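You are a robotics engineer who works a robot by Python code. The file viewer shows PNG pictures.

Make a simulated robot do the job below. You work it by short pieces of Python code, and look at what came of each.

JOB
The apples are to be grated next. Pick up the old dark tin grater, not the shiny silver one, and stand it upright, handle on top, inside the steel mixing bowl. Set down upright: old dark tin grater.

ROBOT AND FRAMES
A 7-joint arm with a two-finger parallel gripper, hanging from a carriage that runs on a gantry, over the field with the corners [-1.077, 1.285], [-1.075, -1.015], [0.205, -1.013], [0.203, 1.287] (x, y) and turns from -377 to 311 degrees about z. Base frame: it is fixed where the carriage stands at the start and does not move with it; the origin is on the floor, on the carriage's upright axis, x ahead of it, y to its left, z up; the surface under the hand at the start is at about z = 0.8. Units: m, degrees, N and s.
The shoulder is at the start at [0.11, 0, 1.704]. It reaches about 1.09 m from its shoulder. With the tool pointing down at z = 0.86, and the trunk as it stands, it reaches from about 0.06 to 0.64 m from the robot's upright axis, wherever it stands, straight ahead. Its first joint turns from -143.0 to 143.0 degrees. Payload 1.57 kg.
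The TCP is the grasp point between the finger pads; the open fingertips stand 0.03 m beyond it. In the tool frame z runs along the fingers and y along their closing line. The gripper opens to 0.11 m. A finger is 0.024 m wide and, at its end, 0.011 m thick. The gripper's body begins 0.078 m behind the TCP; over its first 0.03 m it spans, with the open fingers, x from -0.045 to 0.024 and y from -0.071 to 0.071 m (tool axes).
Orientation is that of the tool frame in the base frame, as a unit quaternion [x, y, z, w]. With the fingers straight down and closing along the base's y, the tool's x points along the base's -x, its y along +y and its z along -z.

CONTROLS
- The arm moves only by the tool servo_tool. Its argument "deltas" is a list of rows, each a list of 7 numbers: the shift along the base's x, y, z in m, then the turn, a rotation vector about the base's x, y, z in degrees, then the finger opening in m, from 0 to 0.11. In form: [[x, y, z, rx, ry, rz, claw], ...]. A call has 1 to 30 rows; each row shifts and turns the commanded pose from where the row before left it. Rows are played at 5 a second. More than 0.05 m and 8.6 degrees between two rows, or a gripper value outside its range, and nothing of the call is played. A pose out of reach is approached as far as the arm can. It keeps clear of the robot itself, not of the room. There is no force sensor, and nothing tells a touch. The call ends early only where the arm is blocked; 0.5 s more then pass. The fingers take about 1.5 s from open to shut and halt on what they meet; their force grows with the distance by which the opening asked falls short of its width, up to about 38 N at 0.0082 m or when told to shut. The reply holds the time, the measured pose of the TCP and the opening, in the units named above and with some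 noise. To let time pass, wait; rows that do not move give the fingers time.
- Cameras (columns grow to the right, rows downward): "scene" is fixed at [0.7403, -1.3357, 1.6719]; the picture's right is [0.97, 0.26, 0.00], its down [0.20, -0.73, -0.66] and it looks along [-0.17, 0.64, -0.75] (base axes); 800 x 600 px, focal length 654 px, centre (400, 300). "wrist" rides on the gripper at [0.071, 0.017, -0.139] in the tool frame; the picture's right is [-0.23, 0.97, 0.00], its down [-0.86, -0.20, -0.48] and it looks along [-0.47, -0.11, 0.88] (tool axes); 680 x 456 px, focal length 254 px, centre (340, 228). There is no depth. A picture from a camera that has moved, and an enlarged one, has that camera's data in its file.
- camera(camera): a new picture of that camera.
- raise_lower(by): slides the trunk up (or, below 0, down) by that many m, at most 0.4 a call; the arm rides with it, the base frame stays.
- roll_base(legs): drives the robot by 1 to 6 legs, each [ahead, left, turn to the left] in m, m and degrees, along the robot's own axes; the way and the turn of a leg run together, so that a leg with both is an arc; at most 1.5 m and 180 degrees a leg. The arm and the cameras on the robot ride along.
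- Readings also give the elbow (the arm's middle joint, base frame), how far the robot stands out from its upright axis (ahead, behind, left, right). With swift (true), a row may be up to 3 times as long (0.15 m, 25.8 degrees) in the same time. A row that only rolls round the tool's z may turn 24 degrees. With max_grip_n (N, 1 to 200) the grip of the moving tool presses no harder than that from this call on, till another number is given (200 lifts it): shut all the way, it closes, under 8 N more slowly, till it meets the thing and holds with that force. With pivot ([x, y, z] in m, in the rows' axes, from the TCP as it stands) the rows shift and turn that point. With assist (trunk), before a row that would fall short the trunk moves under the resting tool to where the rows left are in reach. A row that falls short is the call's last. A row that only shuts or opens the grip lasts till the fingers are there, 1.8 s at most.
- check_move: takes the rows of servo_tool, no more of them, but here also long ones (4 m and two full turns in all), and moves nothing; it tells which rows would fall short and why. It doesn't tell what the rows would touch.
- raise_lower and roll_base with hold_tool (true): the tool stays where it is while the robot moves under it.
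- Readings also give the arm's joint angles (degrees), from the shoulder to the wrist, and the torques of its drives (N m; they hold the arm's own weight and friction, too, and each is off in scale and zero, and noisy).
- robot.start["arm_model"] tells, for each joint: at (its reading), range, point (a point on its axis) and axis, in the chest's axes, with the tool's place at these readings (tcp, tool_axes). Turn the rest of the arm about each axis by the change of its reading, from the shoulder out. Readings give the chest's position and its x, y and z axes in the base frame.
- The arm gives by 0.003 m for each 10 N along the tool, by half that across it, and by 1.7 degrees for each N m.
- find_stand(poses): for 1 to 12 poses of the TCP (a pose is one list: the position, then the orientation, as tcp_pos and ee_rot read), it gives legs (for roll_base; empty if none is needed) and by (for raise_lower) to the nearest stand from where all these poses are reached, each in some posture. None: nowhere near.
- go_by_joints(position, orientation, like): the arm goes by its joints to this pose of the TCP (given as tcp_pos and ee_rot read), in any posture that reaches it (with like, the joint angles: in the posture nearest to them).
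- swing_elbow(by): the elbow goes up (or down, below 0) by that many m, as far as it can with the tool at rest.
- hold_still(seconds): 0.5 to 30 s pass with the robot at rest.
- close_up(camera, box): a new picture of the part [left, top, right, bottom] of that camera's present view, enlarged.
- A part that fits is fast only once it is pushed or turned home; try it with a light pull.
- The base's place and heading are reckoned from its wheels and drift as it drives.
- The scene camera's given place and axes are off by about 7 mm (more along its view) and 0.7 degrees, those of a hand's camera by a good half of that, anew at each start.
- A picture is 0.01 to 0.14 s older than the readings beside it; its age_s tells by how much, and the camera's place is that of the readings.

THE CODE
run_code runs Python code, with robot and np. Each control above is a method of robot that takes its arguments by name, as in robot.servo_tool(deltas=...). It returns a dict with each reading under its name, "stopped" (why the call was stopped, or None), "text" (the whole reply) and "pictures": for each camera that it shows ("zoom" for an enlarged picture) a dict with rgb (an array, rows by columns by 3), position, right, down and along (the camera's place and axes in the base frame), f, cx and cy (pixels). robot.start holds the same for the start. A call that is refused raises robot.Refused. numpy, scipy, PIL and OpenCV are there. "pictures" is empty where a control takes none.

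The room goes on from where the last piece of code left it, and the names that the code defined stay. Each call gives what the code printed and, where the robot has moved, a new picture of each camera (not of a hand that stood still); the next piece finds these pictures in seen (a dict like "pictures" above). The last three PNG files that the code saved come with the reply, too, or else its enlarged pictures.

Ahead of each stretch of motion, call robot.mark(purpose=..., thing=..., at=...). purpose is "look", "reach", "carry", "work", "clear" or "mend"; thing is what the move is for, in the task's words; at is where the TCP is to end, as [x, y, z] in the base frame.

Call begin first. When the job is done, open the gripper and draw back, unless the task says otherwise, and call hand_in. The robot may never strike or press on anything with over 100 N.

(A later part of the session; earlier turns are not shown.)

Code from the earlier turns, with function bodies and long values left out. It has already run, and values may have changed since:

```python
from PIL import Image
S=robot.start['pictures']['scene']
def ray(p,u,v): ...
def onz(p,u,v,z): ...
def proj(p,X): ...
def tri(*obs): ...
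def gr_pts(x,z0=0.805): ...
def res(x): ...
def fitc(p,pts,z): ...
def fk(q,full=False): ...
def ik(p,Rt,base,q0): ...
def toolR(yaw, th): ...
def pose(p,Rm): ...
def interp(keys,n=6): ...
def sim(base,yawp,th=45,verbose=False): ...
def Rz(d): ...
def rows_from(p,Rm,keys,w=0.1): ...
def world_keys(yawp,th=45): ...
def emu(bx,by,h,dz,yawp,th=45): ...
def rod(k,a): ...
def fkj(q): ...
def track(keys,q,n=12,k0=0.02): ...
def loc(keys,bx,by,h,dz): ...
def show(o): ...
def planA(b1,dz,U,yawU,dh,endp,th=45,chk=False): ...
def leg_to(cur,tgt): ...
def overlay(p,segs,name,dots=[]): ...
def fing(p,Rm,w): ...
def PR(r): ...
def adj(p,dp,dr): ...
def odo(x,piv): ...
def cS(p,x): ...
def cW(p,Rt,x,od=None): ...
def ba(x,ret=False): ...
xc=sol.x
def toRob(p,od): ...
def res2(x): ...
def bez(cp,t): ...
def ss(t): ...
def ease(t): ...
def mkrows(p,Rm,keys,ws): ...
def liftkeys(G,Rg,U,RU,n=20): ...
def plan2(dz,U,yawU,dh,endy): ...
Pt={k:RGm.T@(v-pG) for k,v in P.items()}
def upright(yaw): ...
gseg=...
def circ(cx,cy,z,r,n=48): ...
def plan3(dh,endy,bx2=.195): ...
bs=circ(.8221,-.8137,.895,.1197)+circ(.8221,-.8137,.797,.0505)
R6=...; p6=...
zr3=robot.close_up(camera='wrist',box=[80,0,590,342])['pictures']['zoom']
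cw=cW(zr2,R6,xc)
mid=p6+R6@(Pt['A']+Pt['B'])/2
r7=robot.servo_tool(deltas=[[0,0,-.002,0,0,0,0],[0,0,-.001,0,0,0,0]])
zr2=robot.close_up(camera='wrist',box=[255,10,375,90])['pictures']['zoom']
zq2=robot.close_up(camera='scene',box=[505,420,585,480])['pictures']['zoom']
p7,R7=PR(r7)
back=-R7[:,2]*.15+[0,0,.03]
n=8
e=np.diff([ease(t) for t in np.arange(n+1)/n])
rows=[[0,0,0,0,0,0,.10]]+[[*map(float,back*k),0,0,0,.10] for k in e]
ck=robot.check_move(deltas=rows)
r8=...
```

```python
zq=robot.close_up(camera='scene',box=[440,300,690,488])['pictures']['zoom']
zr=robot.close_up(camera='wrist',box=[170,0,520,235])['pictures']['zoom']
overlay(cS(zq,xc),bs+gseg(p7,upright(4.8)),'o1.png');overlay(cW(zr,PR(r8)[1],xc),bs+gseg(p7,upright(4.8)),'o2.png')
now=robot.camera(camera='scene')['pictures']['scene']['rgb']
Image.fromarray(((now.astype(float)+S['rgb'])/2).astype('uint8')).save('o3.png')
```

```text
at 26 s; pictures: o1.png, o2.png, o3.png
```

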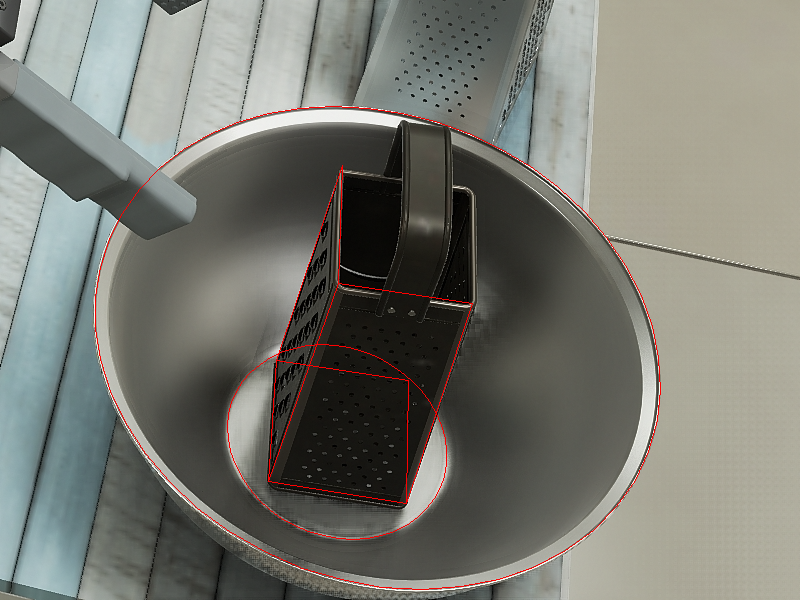

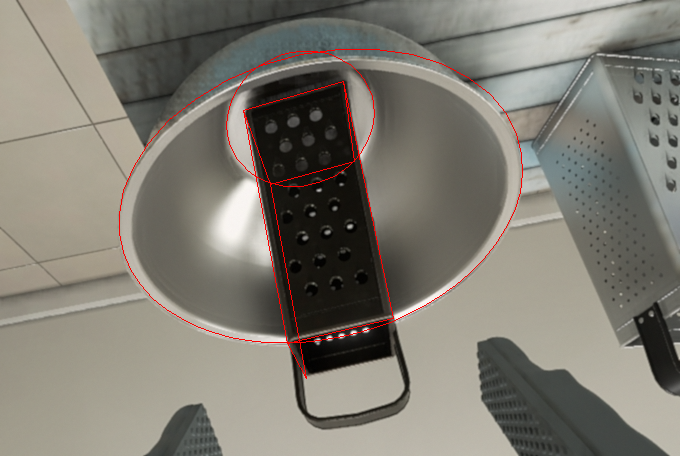

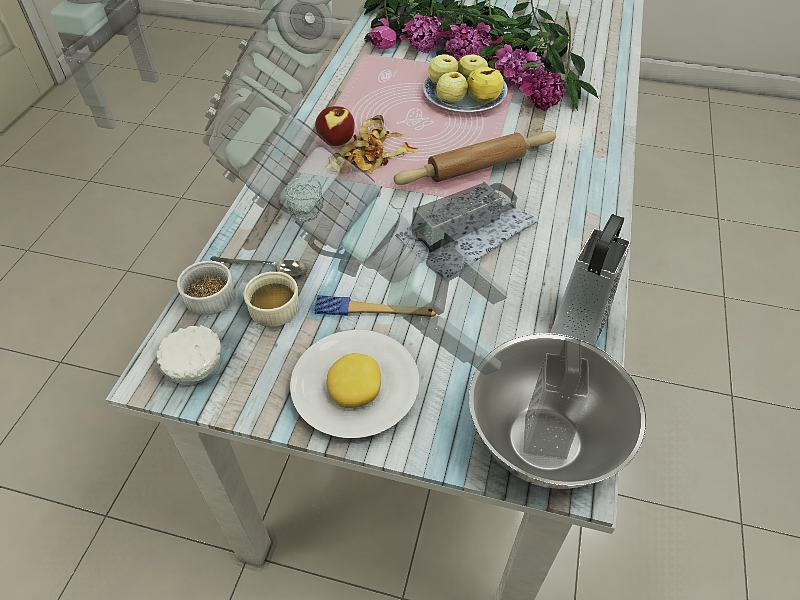

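Request:
hand_in()

```text
Handed in.
```

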